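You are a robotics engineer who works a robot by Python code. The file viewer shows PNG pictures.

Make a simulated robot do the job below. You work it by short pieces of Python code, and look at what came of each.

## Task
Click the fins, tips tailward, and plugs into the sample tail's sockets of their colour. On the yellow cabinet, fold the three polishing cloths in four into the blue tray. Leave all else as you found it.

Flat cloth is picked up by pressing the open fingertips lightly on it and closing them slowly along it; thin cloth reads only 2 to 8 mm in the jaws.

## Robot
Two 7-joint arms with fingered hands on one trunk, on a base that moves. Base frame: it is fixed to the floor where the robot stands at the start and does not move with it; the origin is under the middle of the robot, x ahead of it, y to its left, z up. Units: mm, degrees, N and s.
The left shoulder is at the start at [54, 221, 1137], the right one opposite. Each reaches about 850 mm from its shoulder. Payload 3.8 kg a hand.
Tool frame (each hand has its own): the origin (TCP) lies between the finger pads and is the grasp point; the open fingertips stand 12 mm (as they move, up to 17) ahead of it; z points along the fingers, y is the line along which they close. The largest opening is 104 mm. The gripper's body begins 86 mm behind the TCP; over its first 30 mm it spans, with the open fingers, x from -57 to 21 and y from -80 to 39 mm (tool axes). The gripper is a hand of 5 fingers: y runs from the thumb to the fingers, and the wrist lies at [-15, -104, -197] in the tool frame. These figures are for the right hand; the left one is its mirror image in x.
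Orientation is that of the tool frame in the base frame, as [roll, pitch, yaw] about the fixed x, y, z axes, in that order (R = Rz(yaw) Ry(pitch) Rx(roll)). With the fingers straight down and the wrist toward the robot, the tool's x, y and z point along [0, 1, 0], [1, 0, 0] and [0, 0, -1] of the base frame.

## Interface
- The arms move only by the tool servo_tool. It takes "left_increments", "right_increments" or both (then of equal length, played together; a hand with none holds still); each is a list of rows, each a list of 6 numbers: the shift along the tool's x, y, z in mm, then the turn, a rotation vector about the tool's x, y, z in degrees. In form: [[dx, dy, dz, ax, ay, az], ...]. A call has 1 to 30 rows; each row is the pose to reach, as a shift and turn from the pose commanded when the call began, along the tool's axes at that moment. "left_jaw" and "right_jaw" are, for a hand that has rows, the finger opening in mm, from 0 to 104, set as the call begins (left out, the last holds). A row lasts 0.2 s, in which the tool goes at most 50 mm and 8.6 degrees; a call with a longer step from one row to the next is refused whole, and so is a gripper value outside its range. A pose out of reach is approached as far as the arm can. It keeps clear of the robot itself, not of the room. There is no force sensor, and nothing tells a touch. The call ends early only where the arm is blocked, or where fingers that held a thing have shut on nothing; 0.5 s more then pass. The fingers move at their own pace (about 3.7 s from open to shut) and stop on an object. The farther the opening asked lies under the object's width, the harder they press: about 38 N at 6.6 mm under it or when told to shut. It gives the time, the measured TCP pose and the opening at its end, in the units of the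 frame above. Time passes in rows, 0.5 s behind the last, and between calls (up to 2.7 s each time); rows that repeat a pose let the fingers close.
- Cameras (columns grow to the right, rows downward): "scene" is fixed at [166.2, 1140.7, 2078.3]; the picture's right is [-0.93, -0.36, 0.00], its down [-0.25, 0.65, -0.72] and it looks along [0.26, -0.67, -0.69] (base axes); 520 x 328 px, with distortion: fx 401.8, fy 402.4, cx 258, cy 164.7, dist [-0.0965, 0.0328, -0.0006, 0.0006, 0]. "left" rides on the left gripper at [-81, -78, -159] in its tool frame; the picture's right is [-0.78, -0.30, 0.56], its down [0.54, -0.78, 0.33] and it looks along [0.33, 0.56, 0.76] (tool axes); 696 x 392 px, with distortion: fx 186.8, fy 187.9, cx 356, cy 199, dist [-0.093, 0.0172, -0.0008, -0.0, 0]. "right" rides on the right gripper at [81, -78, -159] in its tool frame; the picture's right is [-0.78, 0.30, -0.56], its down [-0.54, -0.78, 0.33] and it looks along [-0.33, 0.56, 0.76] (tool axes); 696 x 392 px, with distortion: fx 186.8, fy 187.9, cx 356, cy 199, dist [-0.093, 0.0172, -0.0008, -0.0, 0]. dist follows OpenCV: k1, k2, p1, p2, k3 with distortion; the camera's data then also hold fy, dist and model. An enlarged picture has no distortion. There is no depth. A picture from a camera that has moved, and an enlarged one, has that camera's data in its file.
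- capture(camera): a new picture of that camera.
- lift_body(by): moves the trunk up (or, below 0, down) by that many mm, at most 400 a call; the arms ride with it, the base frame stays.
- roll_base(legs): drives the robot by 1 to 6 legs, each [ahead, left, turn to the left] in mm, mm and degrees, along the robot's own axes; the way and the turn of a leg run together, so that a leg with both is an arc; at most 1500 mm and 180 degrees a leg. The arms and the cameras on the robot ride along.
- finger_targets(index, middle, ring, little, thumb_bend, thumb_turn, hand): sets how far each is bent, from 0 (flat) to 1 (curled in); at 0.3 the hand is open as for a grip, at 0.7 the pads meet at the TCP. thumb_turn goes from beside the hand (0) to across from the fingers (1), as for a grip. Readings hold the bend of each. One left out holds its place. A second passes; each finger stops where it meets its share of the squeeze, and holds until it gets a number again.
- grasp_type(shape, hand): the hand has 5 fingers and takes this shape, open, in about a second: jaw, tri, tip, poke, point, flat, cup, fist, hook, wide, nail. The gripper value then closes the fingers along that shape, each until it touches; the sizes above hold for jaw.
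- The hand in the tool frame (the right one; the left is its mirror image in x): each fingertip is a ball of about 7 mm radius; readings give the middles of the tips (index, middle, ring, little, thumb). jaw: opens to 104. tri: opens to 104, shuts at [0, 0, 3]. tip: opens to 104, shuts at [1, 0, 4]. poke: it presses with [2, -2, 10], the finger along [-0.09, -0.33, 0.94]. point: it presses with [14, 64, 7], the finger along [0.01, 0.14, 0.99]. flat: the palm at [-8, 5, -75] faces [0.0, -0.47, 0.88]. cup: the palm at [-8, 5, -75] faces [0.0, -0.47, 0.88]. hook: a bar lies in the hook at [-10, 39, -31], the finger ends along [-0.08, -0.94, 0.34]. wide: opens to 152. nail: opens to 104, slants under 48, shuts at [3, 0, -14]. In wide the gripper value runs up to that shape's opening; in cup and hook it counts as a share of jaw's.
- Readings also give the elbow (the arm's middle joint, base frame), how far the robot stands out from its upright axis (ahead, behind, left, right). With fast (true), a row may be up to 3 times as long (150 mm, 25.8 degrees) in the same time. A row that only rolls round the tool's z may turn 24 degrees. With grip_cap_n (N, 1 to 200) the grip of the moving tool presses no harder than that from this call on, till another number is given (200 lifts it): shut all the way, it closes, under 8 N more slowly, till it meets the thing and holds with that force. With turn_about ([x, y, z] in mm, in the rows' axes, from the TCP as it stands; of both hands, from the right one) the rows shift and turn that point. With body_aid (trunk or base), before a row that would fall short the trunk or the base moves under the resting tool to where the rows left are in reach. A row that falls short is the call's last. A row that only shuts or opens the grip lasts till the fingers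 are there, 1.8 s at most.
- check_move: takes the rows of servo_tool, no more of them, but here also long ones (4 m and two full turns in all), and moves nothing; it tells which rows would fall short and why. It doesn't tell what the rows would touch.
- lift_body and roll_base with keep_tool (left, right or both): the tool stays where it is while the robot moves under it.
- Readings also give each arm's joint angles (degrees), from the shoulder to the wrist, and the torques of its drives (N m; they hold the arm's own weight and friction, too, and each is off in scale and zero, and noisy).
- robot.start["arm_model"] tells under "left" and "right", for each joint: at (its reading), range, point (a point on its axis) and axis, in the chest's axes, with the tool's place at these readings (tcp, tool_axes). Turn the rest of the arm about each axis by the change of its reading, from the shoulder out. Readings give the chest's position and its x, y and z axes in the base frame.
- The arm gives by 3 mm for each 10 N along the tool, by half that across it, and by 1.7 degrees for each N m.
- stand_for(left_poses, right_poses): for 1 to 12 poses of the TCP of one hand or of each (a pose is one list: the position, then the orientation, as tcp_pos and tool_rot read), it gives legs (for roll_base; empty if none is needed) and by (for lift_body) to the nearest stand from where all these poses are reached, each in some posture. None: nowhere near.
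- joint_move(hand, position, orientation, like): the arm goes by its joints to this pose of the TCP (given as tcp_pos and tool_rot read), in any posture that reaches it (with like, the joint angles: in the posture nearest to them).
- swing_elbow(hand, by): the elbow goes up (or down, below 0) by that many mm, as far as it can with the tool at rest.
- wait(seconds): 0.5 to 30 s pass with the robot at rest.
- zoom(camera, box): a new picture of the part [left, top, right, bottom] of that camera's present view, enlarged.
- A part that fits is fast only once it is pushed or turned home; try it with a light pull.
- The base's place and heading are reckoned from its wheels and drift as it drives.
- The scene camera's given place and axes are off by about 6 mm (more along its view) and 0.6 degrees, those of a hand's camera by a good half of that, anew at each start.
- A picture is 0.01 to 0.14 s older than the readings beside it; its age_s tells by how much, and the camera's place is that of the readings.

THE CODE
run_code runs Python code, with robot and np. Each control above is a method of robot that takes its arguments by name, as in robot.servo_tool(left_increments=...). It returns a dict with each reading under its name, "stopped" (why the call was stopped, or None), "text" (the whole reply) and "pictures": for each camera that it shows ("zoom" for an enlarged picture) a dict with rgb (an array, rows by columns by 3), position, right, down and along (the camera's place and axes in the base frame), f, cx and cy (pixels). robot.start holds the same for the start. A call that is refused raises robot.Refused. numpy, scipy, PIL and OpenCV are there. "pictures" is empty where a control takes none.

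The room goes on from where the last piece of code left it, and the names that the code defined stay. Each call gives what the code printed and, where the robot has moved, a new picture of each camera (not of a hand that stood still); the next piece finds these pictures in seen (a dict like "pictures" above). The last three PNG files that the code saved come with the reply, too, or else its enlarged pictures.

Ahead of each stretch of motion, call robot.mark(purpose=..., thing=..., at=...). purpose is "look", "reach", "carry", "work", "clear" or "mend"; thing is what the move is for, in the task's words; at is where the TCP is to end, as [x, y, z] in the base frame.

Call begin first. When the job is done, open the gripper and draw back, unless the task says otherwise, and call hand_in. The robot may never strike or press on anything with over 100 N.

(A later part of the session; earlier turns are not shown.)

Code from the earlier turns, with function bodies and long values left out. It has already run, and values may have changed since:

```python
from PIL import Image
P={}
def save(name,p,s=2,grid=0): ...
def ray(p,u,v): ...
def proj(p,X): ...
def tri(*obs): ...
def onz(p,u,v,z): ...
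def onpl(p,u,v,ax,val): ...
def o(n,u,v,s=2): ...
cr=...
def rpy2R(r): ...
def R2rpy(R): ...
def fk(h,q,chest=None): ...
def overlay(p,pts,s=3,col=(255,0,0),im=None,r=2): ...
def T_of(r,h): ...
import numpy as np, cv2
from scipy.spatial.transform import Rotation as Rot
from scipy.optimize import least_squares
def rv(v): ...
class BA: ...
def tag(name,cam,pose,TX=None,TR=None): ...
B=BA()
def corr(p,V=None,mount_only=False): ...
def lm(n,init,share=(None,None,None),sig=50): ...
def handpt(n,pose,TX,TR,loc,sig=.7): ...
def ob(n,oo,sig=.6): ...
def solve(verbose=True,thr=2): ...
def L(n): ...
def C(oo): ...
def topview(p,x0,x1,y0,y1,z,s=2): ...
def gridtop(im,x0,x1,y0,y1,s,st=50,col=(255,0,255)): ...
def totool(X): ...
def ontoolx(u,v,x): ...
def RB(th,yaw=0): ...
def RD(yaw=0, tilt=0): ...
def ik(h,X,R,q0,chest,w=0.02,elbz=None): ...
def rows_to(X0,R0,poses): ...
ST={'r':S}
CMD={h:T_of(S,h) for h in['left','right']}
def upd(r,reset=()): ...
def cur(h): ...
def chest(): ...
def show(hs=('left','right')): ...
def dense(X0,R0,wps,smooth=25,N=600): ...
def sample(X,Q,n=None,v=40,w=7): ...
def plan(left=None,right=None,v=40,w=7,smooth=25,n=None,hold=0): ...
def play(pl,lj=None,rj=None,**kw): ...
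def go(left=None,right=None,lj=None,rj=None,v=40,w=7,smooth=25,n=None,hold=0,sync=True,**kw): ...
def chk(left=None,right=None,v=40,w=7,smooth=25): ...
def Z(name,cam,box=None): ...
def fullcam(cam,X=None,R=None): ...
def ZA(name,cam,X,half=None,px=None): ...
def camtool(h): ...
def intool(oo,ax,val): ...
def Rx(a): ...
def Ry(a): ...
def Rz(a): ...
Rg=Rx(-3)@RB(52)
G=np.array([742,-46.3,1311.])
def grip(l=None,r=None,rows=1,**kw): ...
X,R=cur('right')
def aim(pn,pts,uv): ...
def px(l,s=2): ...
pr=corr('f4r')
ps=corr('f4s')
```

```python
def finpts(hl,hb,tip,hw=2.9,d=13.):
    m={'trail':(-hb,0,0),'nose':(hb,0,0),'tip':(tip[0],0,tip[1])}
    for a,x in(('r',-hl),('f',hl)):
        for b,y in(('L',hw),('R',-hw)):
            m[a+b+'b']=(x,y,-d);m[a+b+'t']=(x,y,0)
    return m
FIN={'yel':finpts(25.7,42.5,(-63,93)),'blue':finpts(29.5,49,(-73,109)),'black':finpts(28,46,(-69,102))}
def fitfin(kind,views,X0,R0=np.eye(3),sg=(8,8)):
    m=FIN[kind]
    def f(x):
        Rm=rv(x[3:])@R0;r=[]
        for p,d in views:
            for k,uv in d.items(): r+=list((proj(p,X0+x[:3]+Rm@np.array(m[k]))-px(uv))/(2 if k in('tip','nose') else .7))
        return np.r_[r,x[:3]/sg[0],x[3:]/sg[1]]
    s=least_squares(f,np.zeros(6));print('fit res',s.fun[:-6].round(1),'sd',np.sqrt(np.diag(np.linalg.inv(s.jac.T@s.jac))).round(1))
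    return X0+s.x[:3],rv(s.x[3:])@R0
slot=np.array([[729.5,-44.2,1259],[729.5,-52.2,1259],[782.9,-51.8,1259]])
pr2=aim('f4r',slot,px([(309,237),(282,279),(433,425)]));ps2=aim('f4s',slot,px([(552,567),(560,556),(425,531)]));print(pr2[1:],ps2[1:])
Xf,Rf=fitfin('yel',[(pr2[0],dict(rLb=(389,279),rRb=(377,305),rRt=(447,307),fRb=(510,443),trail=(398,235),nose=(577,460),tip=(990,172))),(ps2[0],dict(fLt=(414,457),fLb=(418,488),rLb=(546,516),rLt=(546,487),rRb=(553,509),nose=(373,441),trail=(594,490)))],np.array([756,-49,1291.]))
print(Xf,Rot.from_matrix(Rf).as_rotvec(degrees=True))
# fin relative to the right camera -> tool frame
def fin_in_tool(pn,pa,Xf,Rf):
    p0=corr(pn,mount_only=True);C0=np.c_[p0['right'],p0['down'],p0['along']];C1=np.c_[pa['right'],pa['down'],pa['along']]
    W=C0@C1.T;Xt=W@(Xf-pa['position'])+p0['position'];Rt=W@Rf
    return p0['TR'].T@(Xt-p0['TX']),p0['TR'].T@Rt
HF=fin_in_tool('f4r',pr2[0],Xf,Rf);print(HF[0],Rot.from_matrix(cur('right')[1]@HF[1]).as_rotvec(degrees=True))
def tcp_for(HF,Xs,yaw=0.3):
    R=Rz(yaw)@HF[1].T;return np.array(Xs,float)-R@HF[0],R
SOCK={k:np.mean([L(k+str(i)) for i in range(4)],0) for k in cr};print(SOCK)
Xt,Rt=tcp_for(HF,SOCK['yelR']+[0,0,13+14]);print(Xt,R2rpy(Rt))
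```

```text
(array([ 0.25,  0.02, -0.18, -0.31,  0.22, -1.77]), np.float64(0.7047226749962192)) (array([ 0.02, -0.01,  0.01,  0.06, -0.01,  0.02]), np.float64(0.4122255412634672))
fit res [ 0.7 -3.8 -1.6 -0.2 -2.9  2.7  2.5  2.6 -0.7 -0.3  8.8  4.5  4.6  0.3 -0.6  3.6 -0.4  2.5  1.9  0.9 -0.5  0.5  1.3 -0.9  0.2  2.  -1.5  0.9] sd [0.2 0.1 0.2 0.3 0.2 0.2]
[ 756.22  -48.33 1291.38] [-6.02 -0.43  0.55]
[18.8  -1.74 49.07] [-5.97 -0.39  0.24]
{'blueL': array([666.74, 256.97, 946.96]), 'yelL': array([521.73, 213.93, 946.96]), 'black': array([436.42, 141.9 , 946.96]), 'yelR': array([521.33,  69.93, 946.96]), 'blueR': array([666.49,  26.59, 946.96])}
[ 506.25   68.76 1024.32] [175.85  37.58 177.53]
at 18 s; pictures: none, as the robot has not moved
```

```python
robot.mark(purpose='carry',thing='yellow fin',at=[506,69,997])
R0=cur('right')[1]
go(right=[([700,-44,1365],R0),([560,-40,1360],R0),([492,15,1230],Rt),([503,66,1080],Rt),(Xt,Rt)],v=42,smooth=25)
show(['right'])
def look(tagn,Xc,half=45):
    a=ZA(tagn+'r','right',Xc,half);b=ZA(tagn+'s','scene',Xc,half)
    return a,b
def drawfin(im,p,kind,Xf,Rf,s=2):
    for k,v in FIN[kind].items():
        q=proj(p,Xf+Rf@np.array(v))*s+(s-1)/2;cv2.circle(im,(int(round(q[0])),int(round(q[1]))),2,(255,0,255),-1)
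    return im
def finnow():
    X,R=cur('right');return X+R@HF[0],R@HF[1]
def showfin(tagn,kind,sock):
    for c,fn,s in(('r','a',2),('s','b',3)):
        p=corr(tagn+c);im=overlay(p,[L(sock+str(i)) for i in range(4)],s,(255,0,0));drawfin(im,p,kind,*finnow(),s);Image.fromarray(im).save(fn+'.png')
look('g1',SOCK['yelR']+[-15,0,35],65);showfin('g1','yel','yelR')
```

```text
t 22.0 stopped None base [53.7, -2.7, 0.0] chest [31.0, -0.1, 1293.3] [0.9997, 0.0006, -0.0243]
right [505.0, 66.9, 1024.3] [176.5, 37.3, 178.2] open 0.0 tri q [55.7, 32.5, -72.3, 114.6, 38.7, -50.8, -20.6] elb [289.0, -354.1, 1147.9] 
   cmd-meas [1.2 1.9 0. ] [ 0.5 -0.3 -0.3] tq [16.82, -0.64, 8.02, 3.66, -0.09, 0.78, 0.05]
at 22 s; pictures: scene, right, a.png, b.png
```

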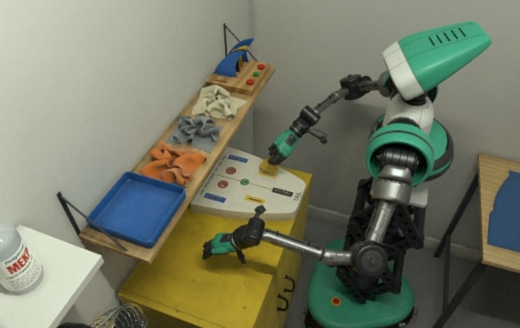

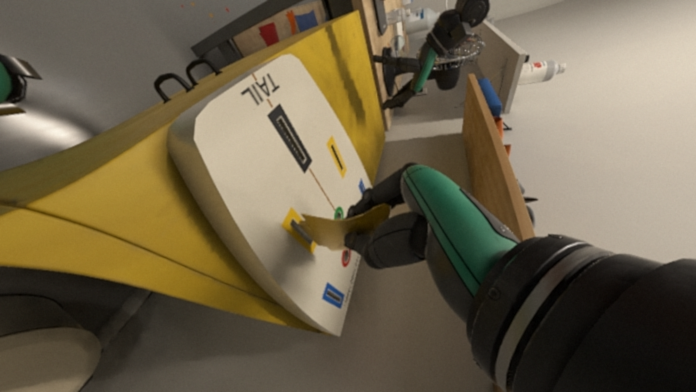

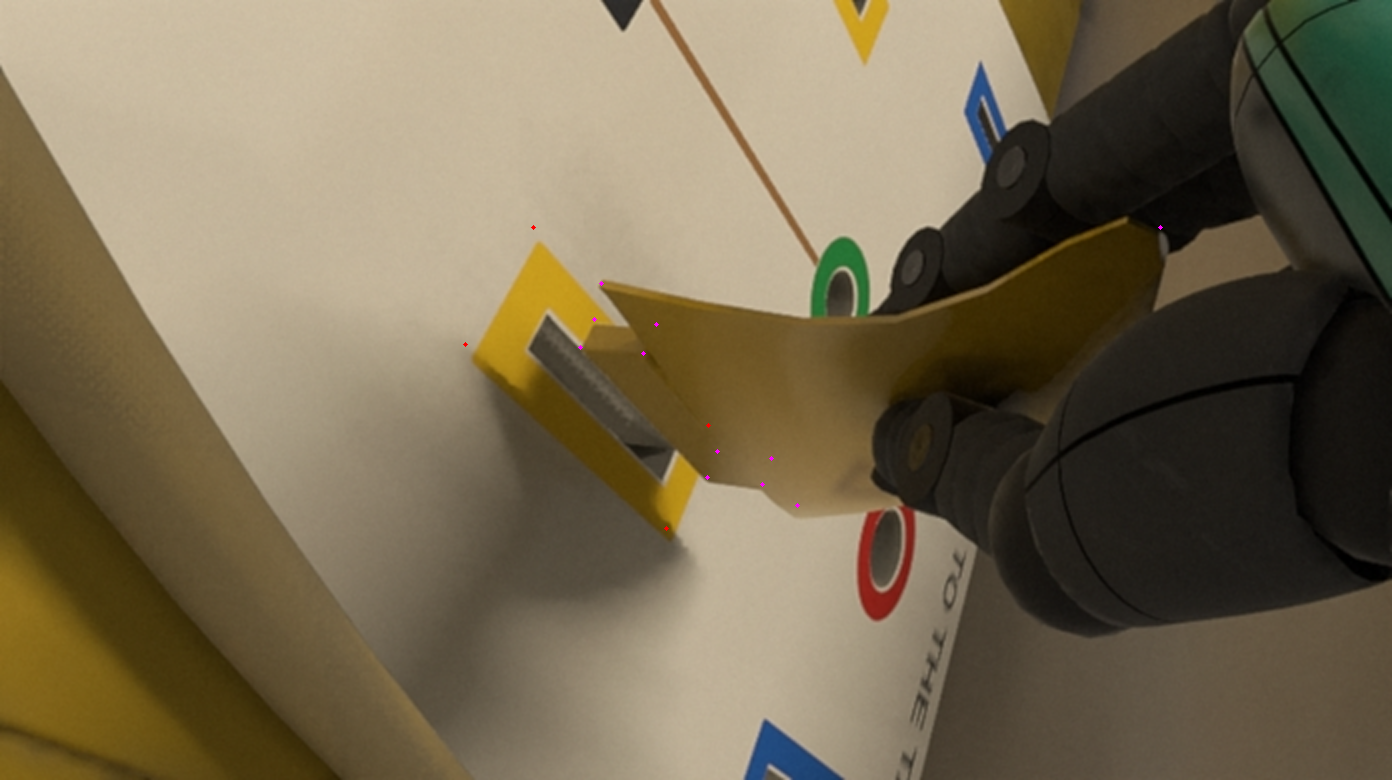

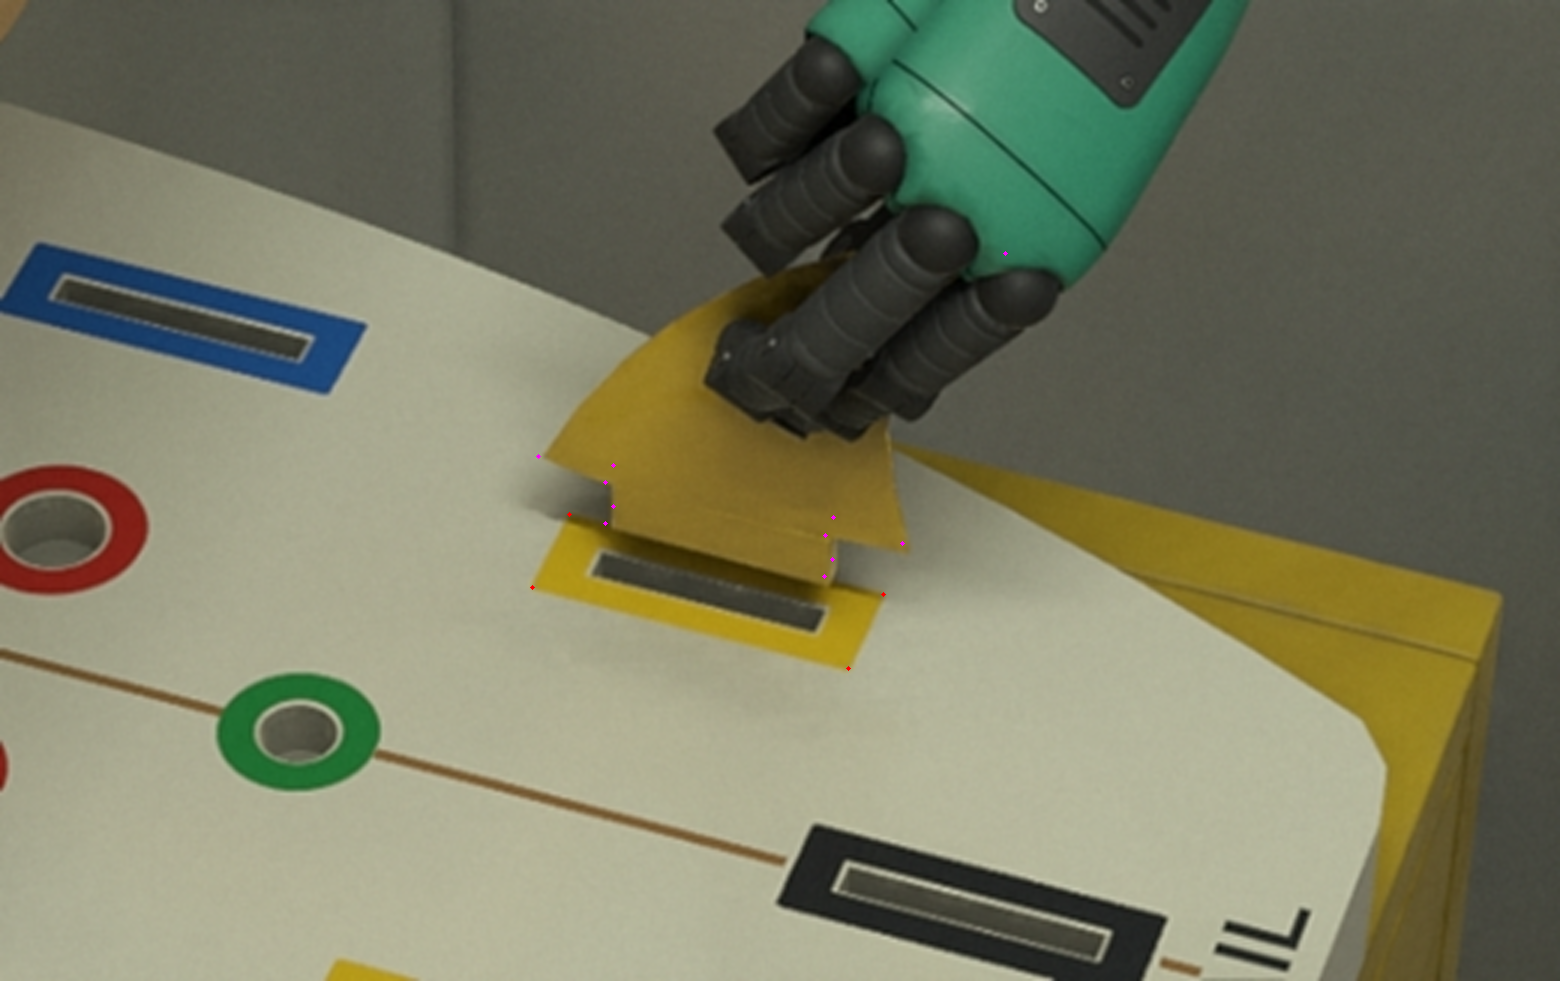

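```python
def fitfin(kind,views,X0,R0=np.eye(3),sg=(8,8)):
    m=FIN[kind]
    def f(x):
        Rm=rv(x[3:])@R0;r=[]
        for p,d,s in views:
            for k,uv in d.items(): r+=list((proj(p,X0+x[:3]+Rm@np.array(m[k]))-px(uv,s))/(2 if k in('tip','nose','trail') else .7))
        return np.r_[r,x[:3]/sg[0],x[3:]/sg[1]]
    s=least_squares(f,np.zeros(6));print('fit res',s.fun[:-6].round(1))
    return X0+s.x[:3],rv(s.x[3:])@R0
rp=dict(yelR3=(539,241),yelR2=(472,356),yelR1=(672,541),yelL1=(865,65),black1=(623,31),blueL3=(981,62),blueL2=(965,110),blueR3=(766,719),redR=(886,561))
sp=dict(yelR0=(532,588),yelR1=(569,515),yelR2=(884,595),yelR3=(849,670),blueR1=(40,242),blueR2=(368,324),blueR3=(328,394),green=(299,732),black0=(777,903),black1=(816,824),black2=(1167,917),yelL1=(339,959))
for n,q in rp.items(): ob(n,o('g1r',*q))
for n,q in sp.items(): ob(n,o('g1s',*q,3))
solve();SOCK={k:np.mean([L(k+str(i)) for i in range(4)],0) for k in cr};print(SOCK)
pid=P['g1r']['pose'];print([round(B.val[pid+'_%d'%i],2) for i in range(6)])
pa=aim('g1r',[L(n) for n in rp],px(list(rp.values())));pb=aim('g1s',[L(n) for n in sp],px(list(sp.values()),3));print(pa[1:],pb[1:])
zt=B.val['ztail']
print('slot',[onz(pa[0],*px(q),zt)-SOCK['yelR'] for q in[(548,315),(529,349),(661,481)]],[onz(pb[0],*px(q,3),zt)-SOCK['yelR'] for q in[(591,575),(603,552),(826,607),(816,632)]])
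for n,a,b in[('rLb',(595,324),(829,583)),('rRb',(581,352),(837,566)),('trail',(601,285),(908,552)),('nose',(797,517),(543,457))]:
    X_,e=tri((pa[0],*px(a)),(pb[0],*px(b,3)));print(n,X_-SOCK['yelR'],e)
FIN['yel']=finpts(25.7,42.5,(-64,90.5),2.8)
Xf,Rf=fitfin('yel',[(pa[0],dict(rLb=(595,324),rRb=(581,352),rRt=(646,353),fRb=(708,481),fRt=(764,490),trail=(601,285),nose=(797,517),tip=(1128,218)),2),(pb[0],dict(fLt=(611,485),fLb=(611,527),rLb=(829,583),rLt=(829,541),rRb=(837,566),nose=(543,457),trail=(908,552)),3)],*finnow())
print(Xf-SOCK['yelR'],Rot.from_matrix(Rf).as_rotvec(degrees=True))
```

```text
rms 0.7212462309754831
  big ('redR', 'zr1') [2.32 0.96]
  big ('rackFRb', 'zr2') [-2.81  0.69]
  big ('redR', 'r1a') [3.48 0.35]
  big ('p_r1', 'zs1') [2.03 0.63]
  big ('redR', 'g1r') [ 1.05 -4.37]
scene [ 1.48 -2.21 -8.78  0.12  0.47  0.96] [3.99 2.74 4.12 0.1  0.15 0.13]
left [-2.13  0.89 -0.61  0.01  0.06  0.25] [0.98 0.96 1.15 0.19 0.19 0.2 ]
right [-0.38 -0.19  1.89 -0.29 -0.06  0.17] [0.63 0.74 1.01 0.15 0.12 0.13]
{'blueL': array([667.65, 256.44, 947.4 ]), 'yelL': array([522.58, 213.72, 947.4 ]), 'black': array([437.18, 142.03, 947.4 ]), 'yelR': array([521.85,  70.07, 947.4 ]), 'blueR': array([666.58,  26.27, 947.4 ])}
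[np.float64(-1.16), np.float64(1.21), np.float64(-0.33), np.float64(0.27), np.float64(0.22), np.float64(0.2)]
(array([ 0.07, -0.01,  0.08,  0.22, -0.33,  0.14]), np.float64(2.505393427851459)) (array([-0.  , -0.01, -0.03, -0.09,  0.02,  0.04]), np.float64(0.4534279495291571))
slot [array([-26.55,   3.53,   0.  ]), array([-26.75,  -3.87,   0.  ]), array([25.25, -4.27,  0.  ])] [array([26.35,  4.23,  0.  ]), array([26.25, -3.57,  0.  ]), array([-26.45,  -3.97,   0.  ]), array([-26.85,   4.23,   0.  ])]
rLb [-28.55   1.13  13.2 ] [0.0, 0.0]
rRb [-28.55  -4.57  13.1 ] [0.0, 0.0]
trail [-45.65  -1.47  26.2 ] [0.1, 0.1]
nose [40.05 -2.57 26.  ] [0.2, 0.2]
fit res [ 0.4 -0.5  0.7 -1.2 -1.7  1.7  0.8  1.4 -0.1  0.   0.1  0.1  0.6 -1.   1.  -0.3 -0.1  0.6 -0.2  0.5  0.1  0.2  0.7  0.4  0.1  0.3  0.2  0.5 -0.1
 -0.1]
[-2.95 -1.56 26.3 ] [ 0.02 -0.09 -0.08]
at 22 s; pictures: none, as the robot has not moved
```

```python
HF=fin_in_tool('g1r',pa[0],Xf,Rf)
def nudge(h,d,rot=(0,0,0),about=None,v=10,n=None,hold=0,**kw):
    X,R=CMD[h];Q=rv(np.array(rot,float))
    Xn=X+np.array(d,float) if about is None else about+Q@(X-about)+np.array(d,float)
    return go(**{h:[(Xn,Q@R)]},v=v,n=n,hold=hold,sync=False,**kw)
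m0=cur('right')[0]
nudge('right',[2.7,1.4,-11],(0,0,-.3),Xf,n=2);show(['right']);print(cur('right')[0]-m0)
look('g2',SOCK['yelR']+[-5,0,5],35);save('a',P['g2r'],2);save('b',P['g2s'],3)
```

```text
t 22.8 stopped None base [53.7, -2.7, 0.0] chest [31.0, -0.0, 1293.2] [0.9997, 0.0006, -0.0243]
right [508.0, 68.8, 1013.1] [176.5, 37.3, 177.7] open 0.0 tri q [54.7, 31.9, -72.8, 113.2, 37.1, -49.8, -20.3] elb [287.1, -350.8, 1143.1] 
   cmd-meas [0.9 1.4 0.2] [ 0.5 -0.3 -0.1] tq [15.75, 0.11, 7.83, 3.94, -0.19, 0.89, 0.03]
[  3.    1.9 -11.2]
at 23 s; pictures: scene, right, a.png, b.png
```

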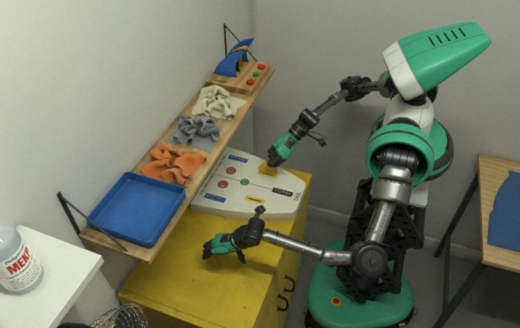

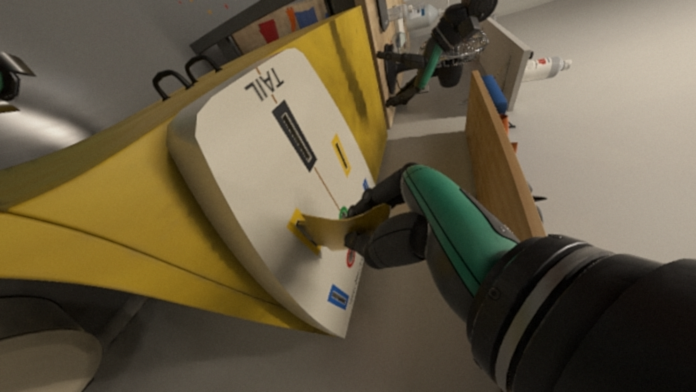

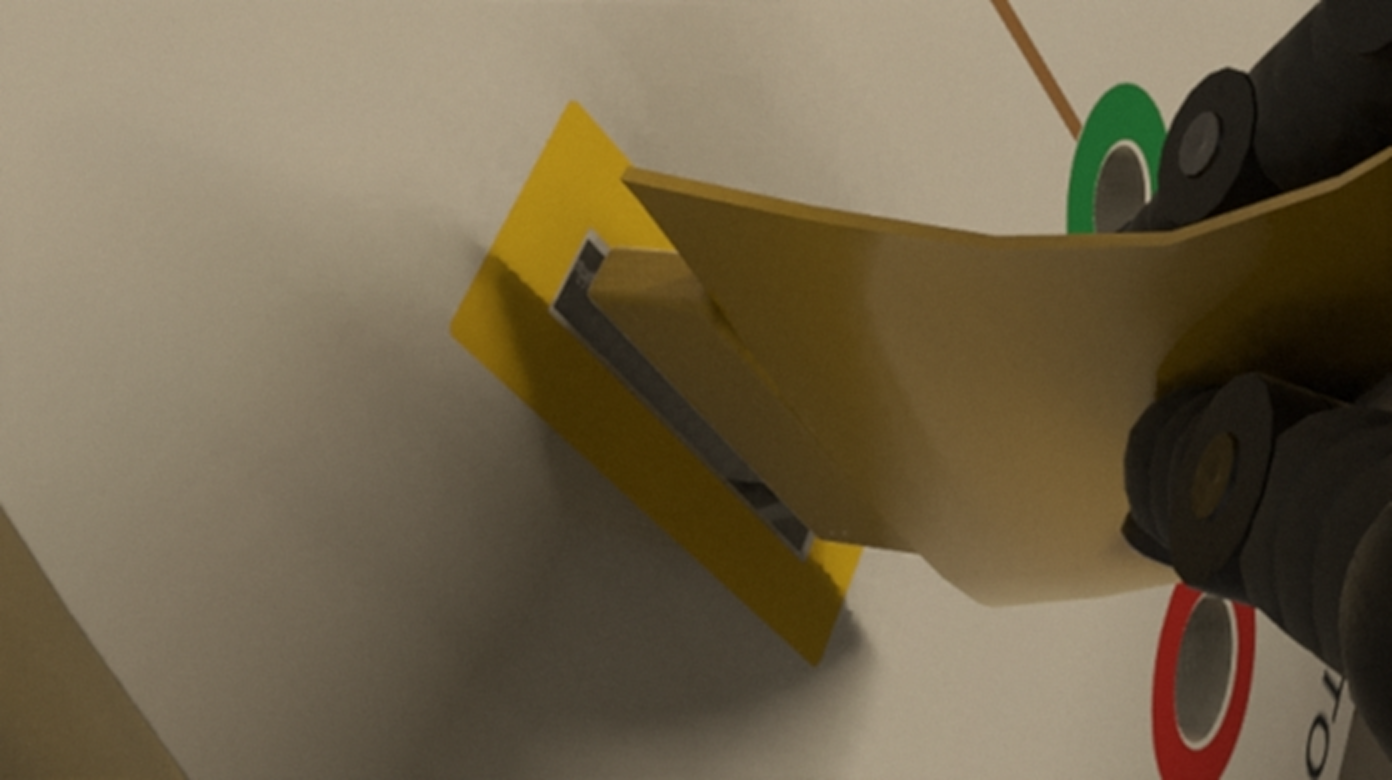

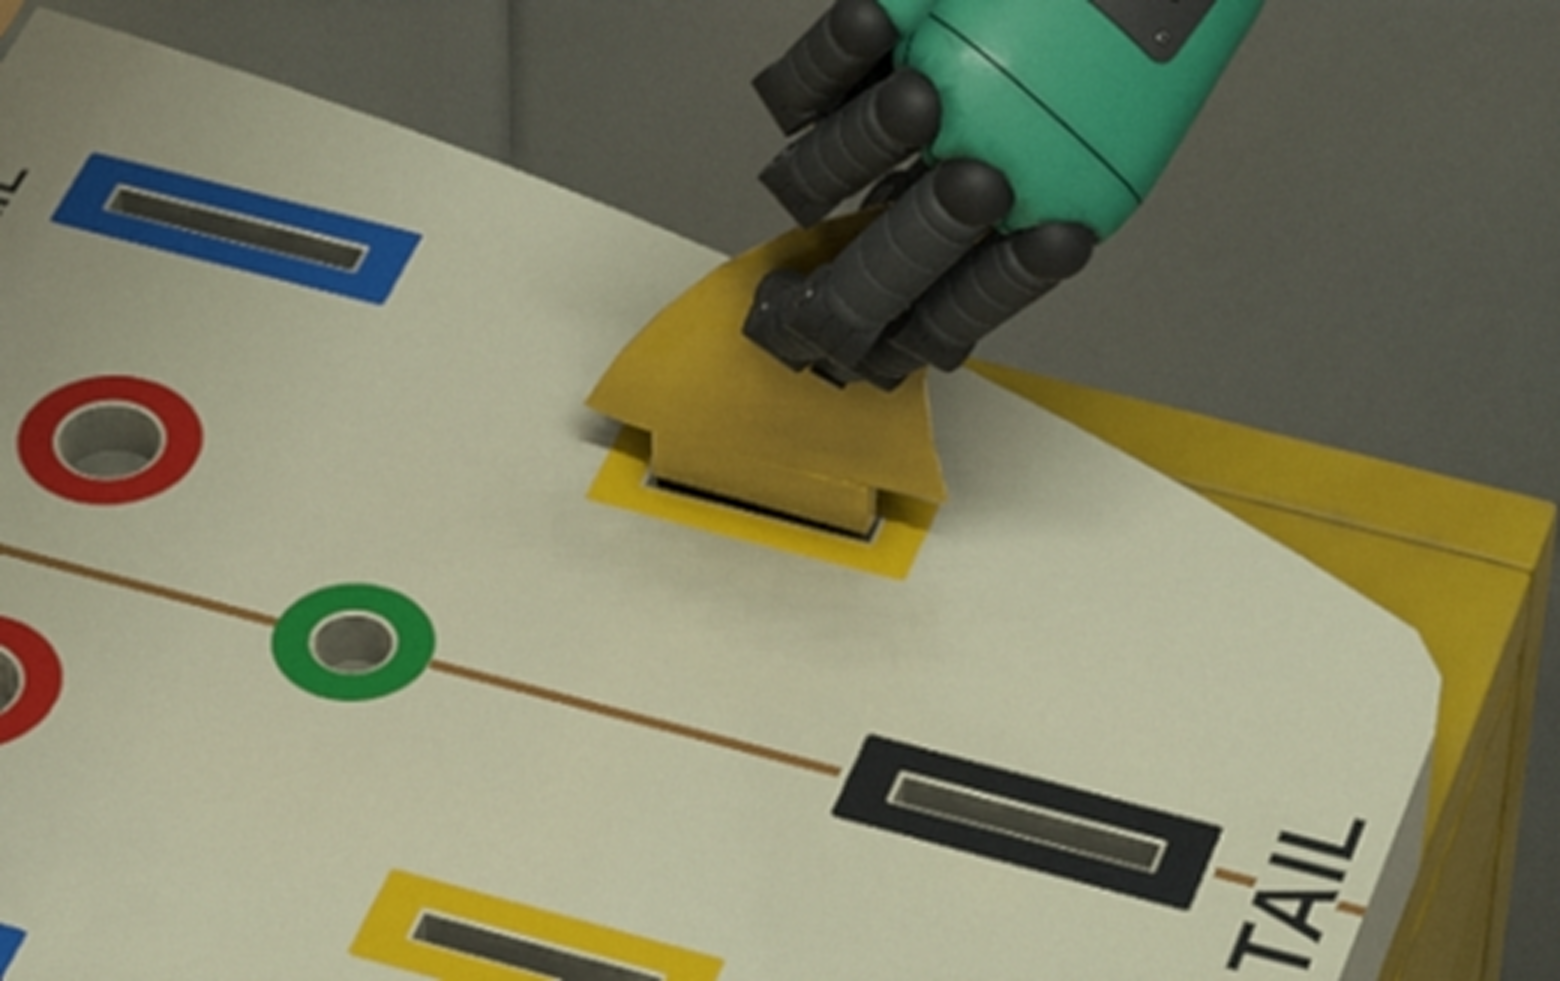

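```python
robot.mark(purpose='work',thing='yellow fin',at=[508,69,998])
m0=cur('right')[0]
nudge('right',[0,-.3,-22],n=6);show(['right']);print(cur('right')[0]-m0)
look('g3',SOCK['yelR']+[-5,0,15],45);save('a',P['g3r'],2);save('b',P['g3s'],2)
```

```text
t 24.3 stopped None base [53.7, -2.7, 0.0] chest [30.2, -0.2, 1293.3] [0.9997, 0.0007, -0.0234]
right [508.0, 69.1, 997.2] [176.1, 37.7, 177.5] open 0.0 tri q [52.9, 31.8, -73.5, 111.9, 34.8, -47.5, -20.5] elb [282.2, -350.9, 1135.2] 
   cmd-meas [ 0.9  0.8 -5.9] [ 0.2  0.1 -0.1] tq [10.38, 1.21, 3.27, 1.82, 0.54, -0.07, 0.19]
[  0.    0.3 -15.9]
at 25 s; pictures: scene, right, a.png, b.png
```

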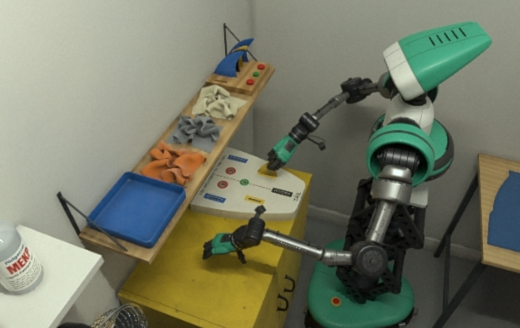

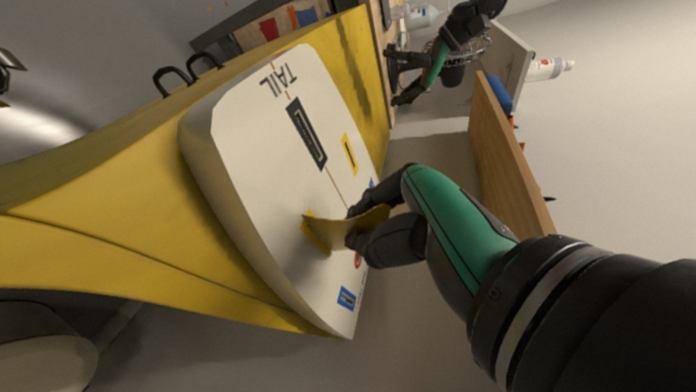

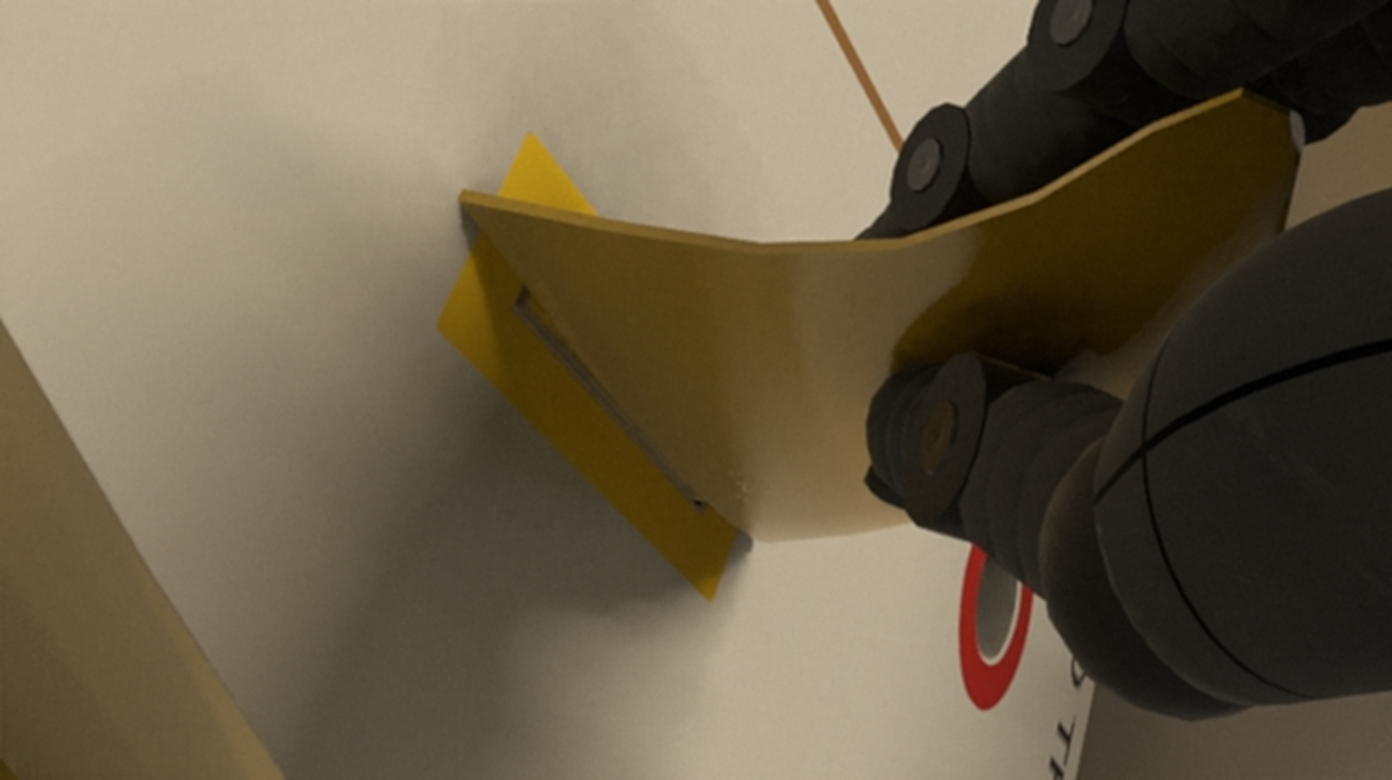

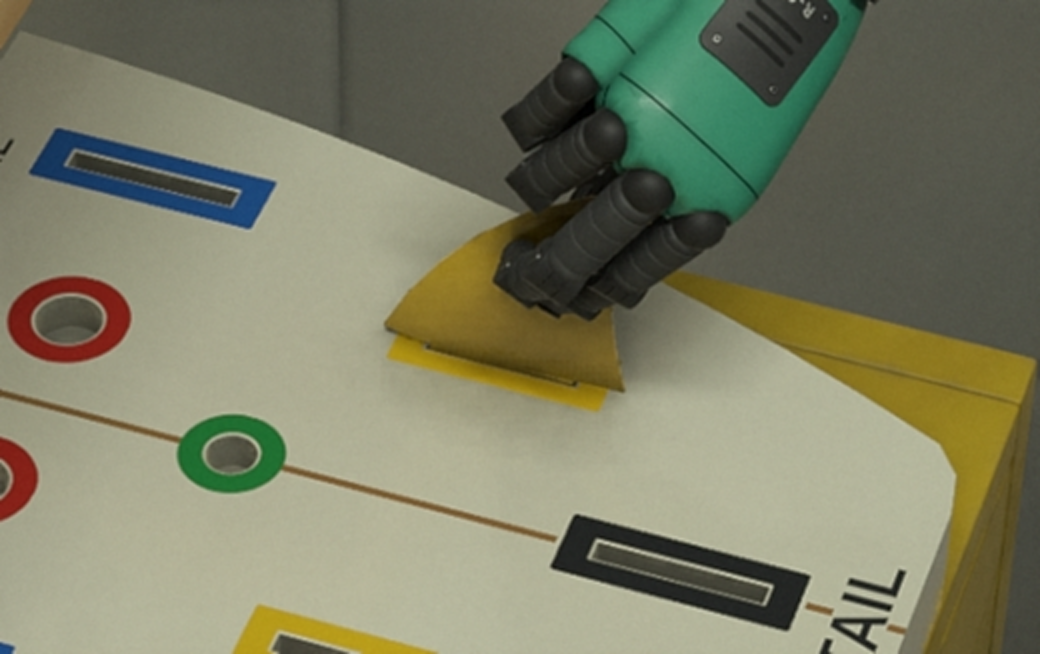

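```python
def jac(h,q,ch):
    X0,R0,_=fk(h,q,ch);J=[]
    for i in range(7):
        q2=np.array(q,float);q2[i]+=.01;X,R,_=fk(h,q2,ch);J.append(np.r_[(X-X0)/1000,Rot.from_matrix(R@R0.T).as_rotvec()]/np.radians(.01))
    return np.array(J)
def force(h,tq0):
    J=jac(h,ST['r'][h+'_joint angles'],chest());d=np.array(ST['r'][h+'_joint torques'])-tq0
    w=1/np.array([.8,.8,.4,.3,.12,.1,.05])
    A=np.r_[J*w[:,None],np.c_[np.zeros((3,3)),np.eye(3)/.4]]
    return -np.linalg.lstsq(A,np.r_[d*w,0,0,0],rcond=None)[0]
TQ0=np.array([15.75, 0.11, 7.83, 3.94, -0.19, 0.89, 0.03]);print('force on hand',force('right',TQ0))
pa=aim('g3r',[L(n) for n in['yelR3','yelR2','yelR1']],px([(530,131),(437,325),(711,602)]));pb=aim('g3s',[L(n) for n in['yelR0','yelR3','blueR2','blueR3','black1']],px([(387,356),(600,411),(277,182),(250,229),(576,514)]))
for n,a,b in[('trail',(462,194),(625,391)),('nose',(762,541),(385,323))]:
    X_,e=tri((pa[0],*px(a)),(pb[0],*px(b)));print(n,X_-SOCK['yelR'],e)
```

```text
force on hand [ 0.3  -1.91 10.97 -0.11  0.21  0.09]
trail [-42.75   0.63  -0.1 ] [0.1, 0.1]
nose [43.15 -1.17  1.5 ] [0.1, 0.1]
at 25 s; pictures: none, as the robot has not moved
```

```python
m0=cur('right')[0]
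nudge('right',[1.5,0,-6],(0,1,0),n=3);show(['right']);print(cur('right')[0]-m0,force('right',TQ0))
look('g4',SOCK['yelR']+[-5,0,15],45);save('a',P['g4r'],2);save('b',P['g4s'],2)
```

```text
t 25.6 stopped None base [53.7, -2.7, 0.0] chest [29.2, -0.5, 1293.5] [0.9997, 0.0006, -0.0227]
right [508.7, 69.7, 996.5] [175.4, 37.4, 177.4] open 0.0 tri q [52.9, 31.8, -73.5, 111.3, 35.8, -46.5, -21.1] elb [282.1, -351.1, 1136.2] 
   cmd-meas [  1.7   0.2 -11.2] [-0.4  0.8 -0.4] tq [5.79, 2.05, -0.7, -0.16, 0.89, -0.96, 0.35]
[ 0.7  0.6 -0.7] [ 0.24 -4.18 20.79 -0.18  0.55  0.38]
at 26 s; pictures: scene, a.png, b.png
```

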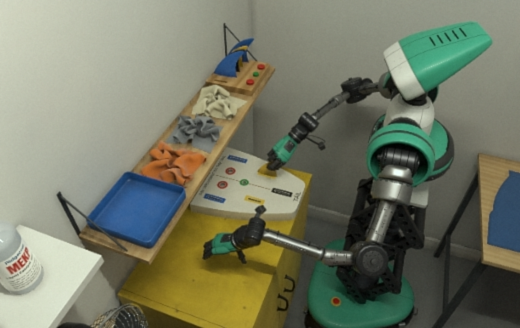

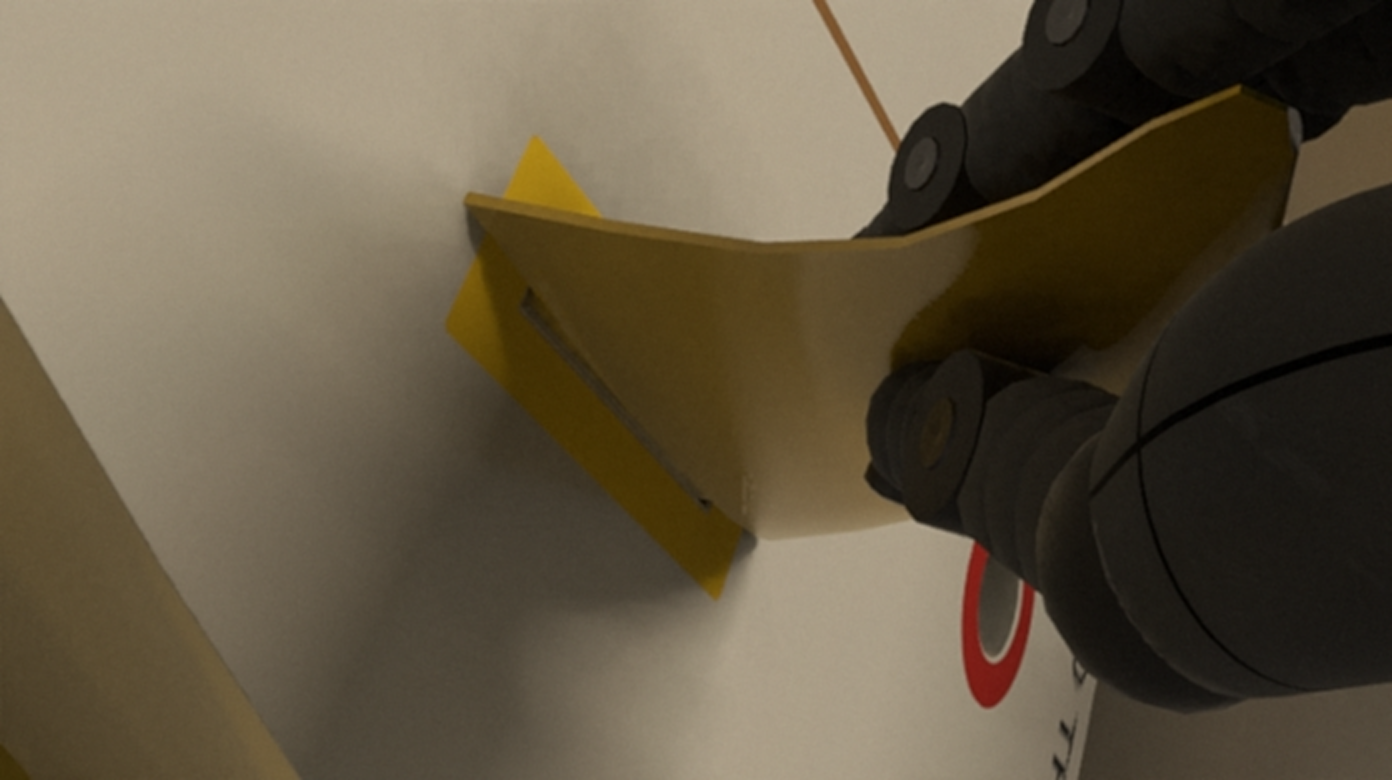

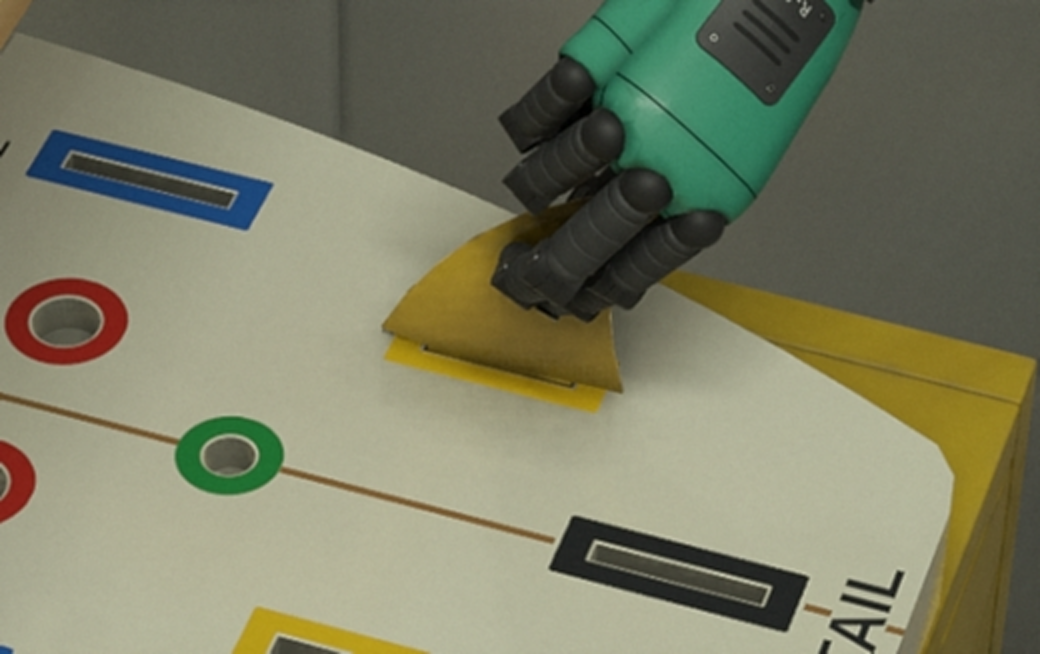

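```python
m0=cur('right')[0]
nudge('right',[-1.2,0.7,15.5],(0,-1,0),n=4);show(['right']);print(cur('right')[0]-m0,force('right',TQ0))
look('g5',SOCK['yelR']+[-5,0,15],45);save('a',P['g5r'],2);save('b',P['g5s'],2)
```

```text
t 26.9 stopped None base [53.7, -2.7, 0.0] chest [30.2, -0.1, 1295.5] [0.9997, 0.0006, -0.023]
right [508.3, 69.0, 1000.2] [176.2, 37.3, 177.3] open 0.0 tri q [53.8, 31.9, -74.2, 111.9, 35.3, -47.6, -19.6] elb [284.0, -350.9, 1141.0] 
   cmd-meas [0.9 1.6 0.6] [ 0.3 -0.3  0.1] tq [16.55, -0.59, 7.83, 4.24, -0.01, 0.66, 0.06]
[-0.4 -0.7  3.7] [ 1.03  0.42 -1.36  0.26 -0.19  0.04]
at 27 s; pictures: scene, right, a.png, b.png
```

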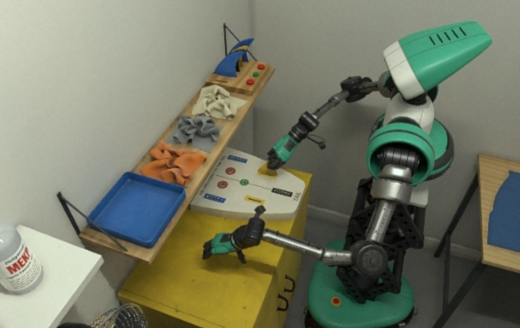

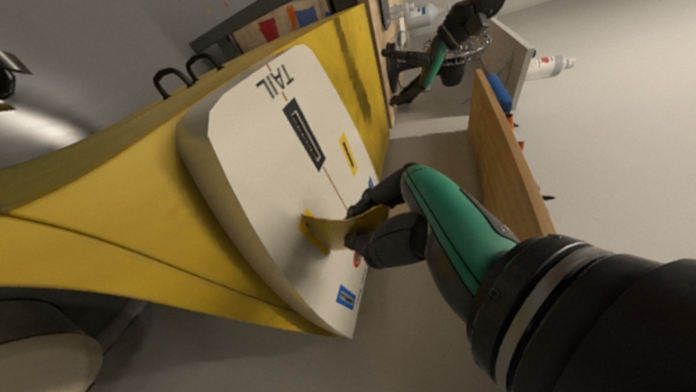

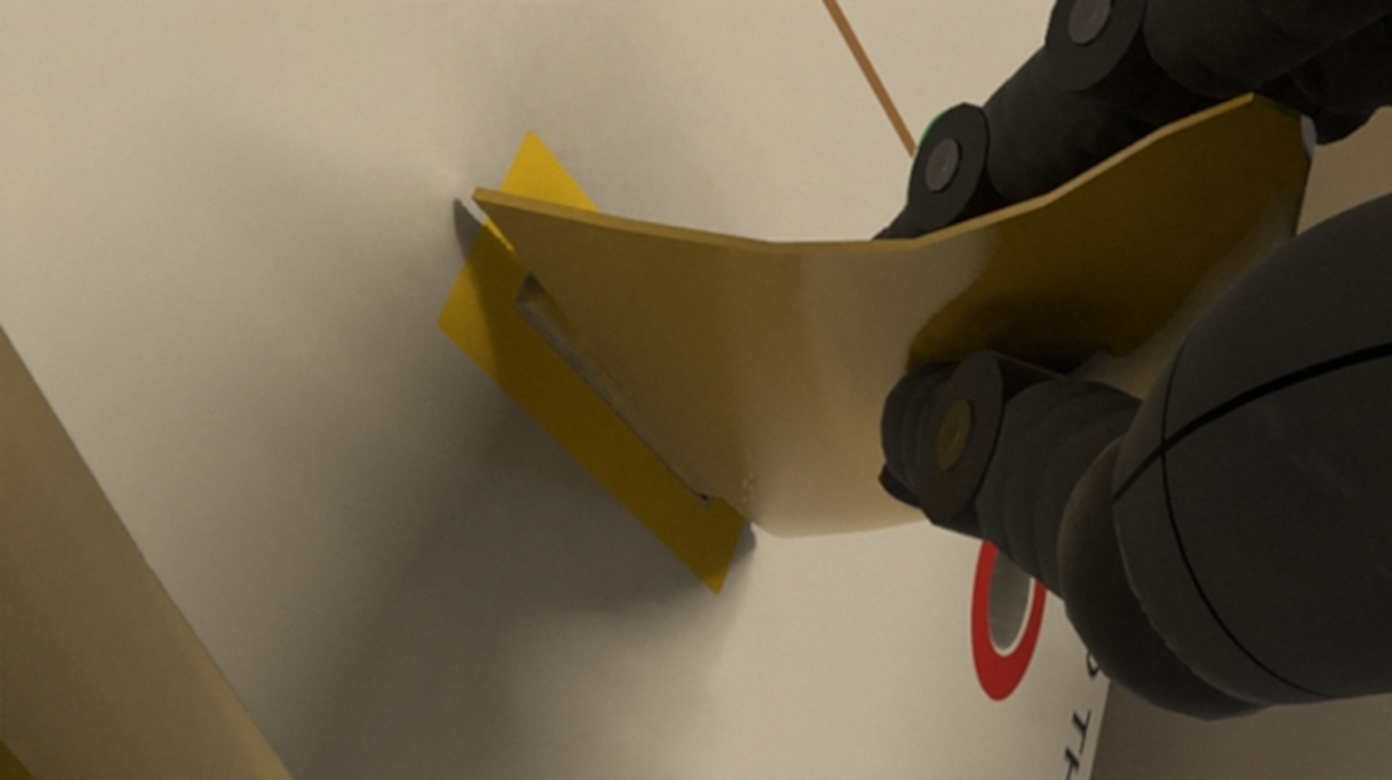

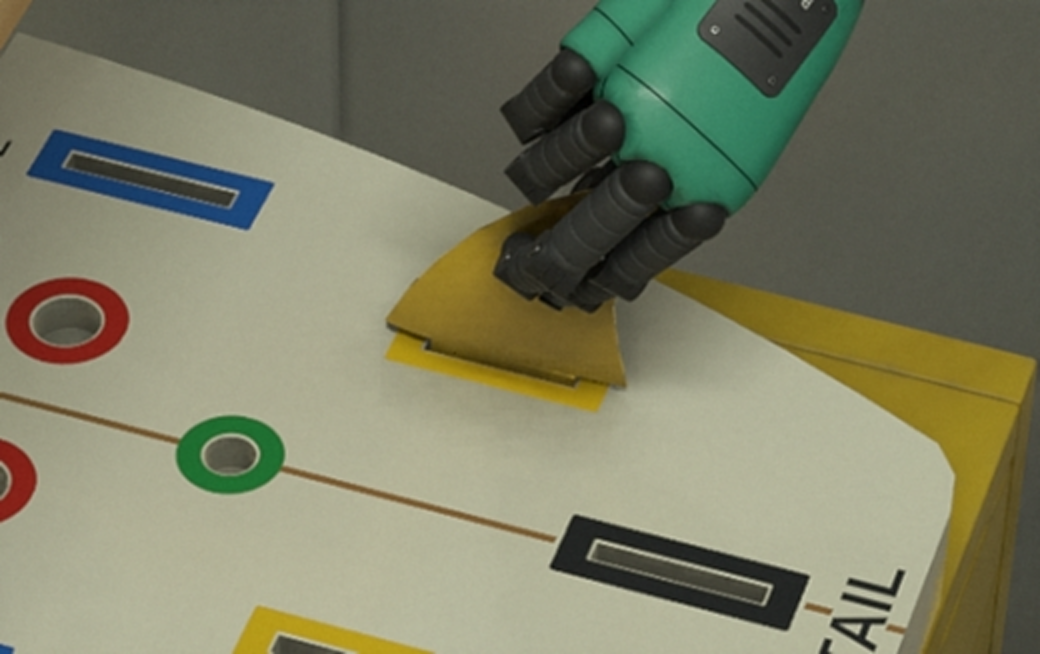

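```python
X,R=CMD['right'];seat=(np.array([X[0]+.3,X[1],998.0]),R)
def pressposes(seat,lag,n=5,k=(.07,-.2,-1),kr=(-.08,.095,-.025)):
    return [(seat[0]+np.array(k)*lag*f,rv(np.array(kr)*lag*f)@seat[1]) for f in np.linspace(0,1,n+1)[1:]]
pl=[(seat[0]+[0,0,z],R) for z in(8,14,14,9,4,0)]+pressposes(seat,20)
play({'right':pl});show(['right']);print(force('right',TQ0),ST['r']['right_fingertips'])
look('g6',SOCK['yelR']+[-5,0,15],45);save('a',P['g6r'],2);save('b',P['g6s'],2)
```

```text
t 29.4 stopped None base [53.8, -2.6, 0.0] chest [28.3, 0.3, 1295.8] [0.9998, 0.0008, -0.021]
right [510.2, 69.7, 995.3] [177.2, 36.8, 177.8] open 0.0 tri q [54.0, 31.0, -74.4, 110.3, 36.2, -47.9, -20.4] elb [286.2, -347.1, 1141.1] 
   cmd-meas [  0.7  -3.1 -17.3] [-0.6  1.1 -0.3] tq [0.11, 4.48, -6.19, -2.9, 1.79, -2.31, 0.48]
[ 0.61 -4.07 33.58 -0.3   0.68  0.31] [[9.6, 5.9, 4.2], [-9.3, 7.4, 3.1], [-25.3, -4.4, -66.4], [-37.7, -5.3, -71.3], [-2.2, -7.8, 1.3]]
at 29 s; pictures: scene, right, a.png, b.png
```

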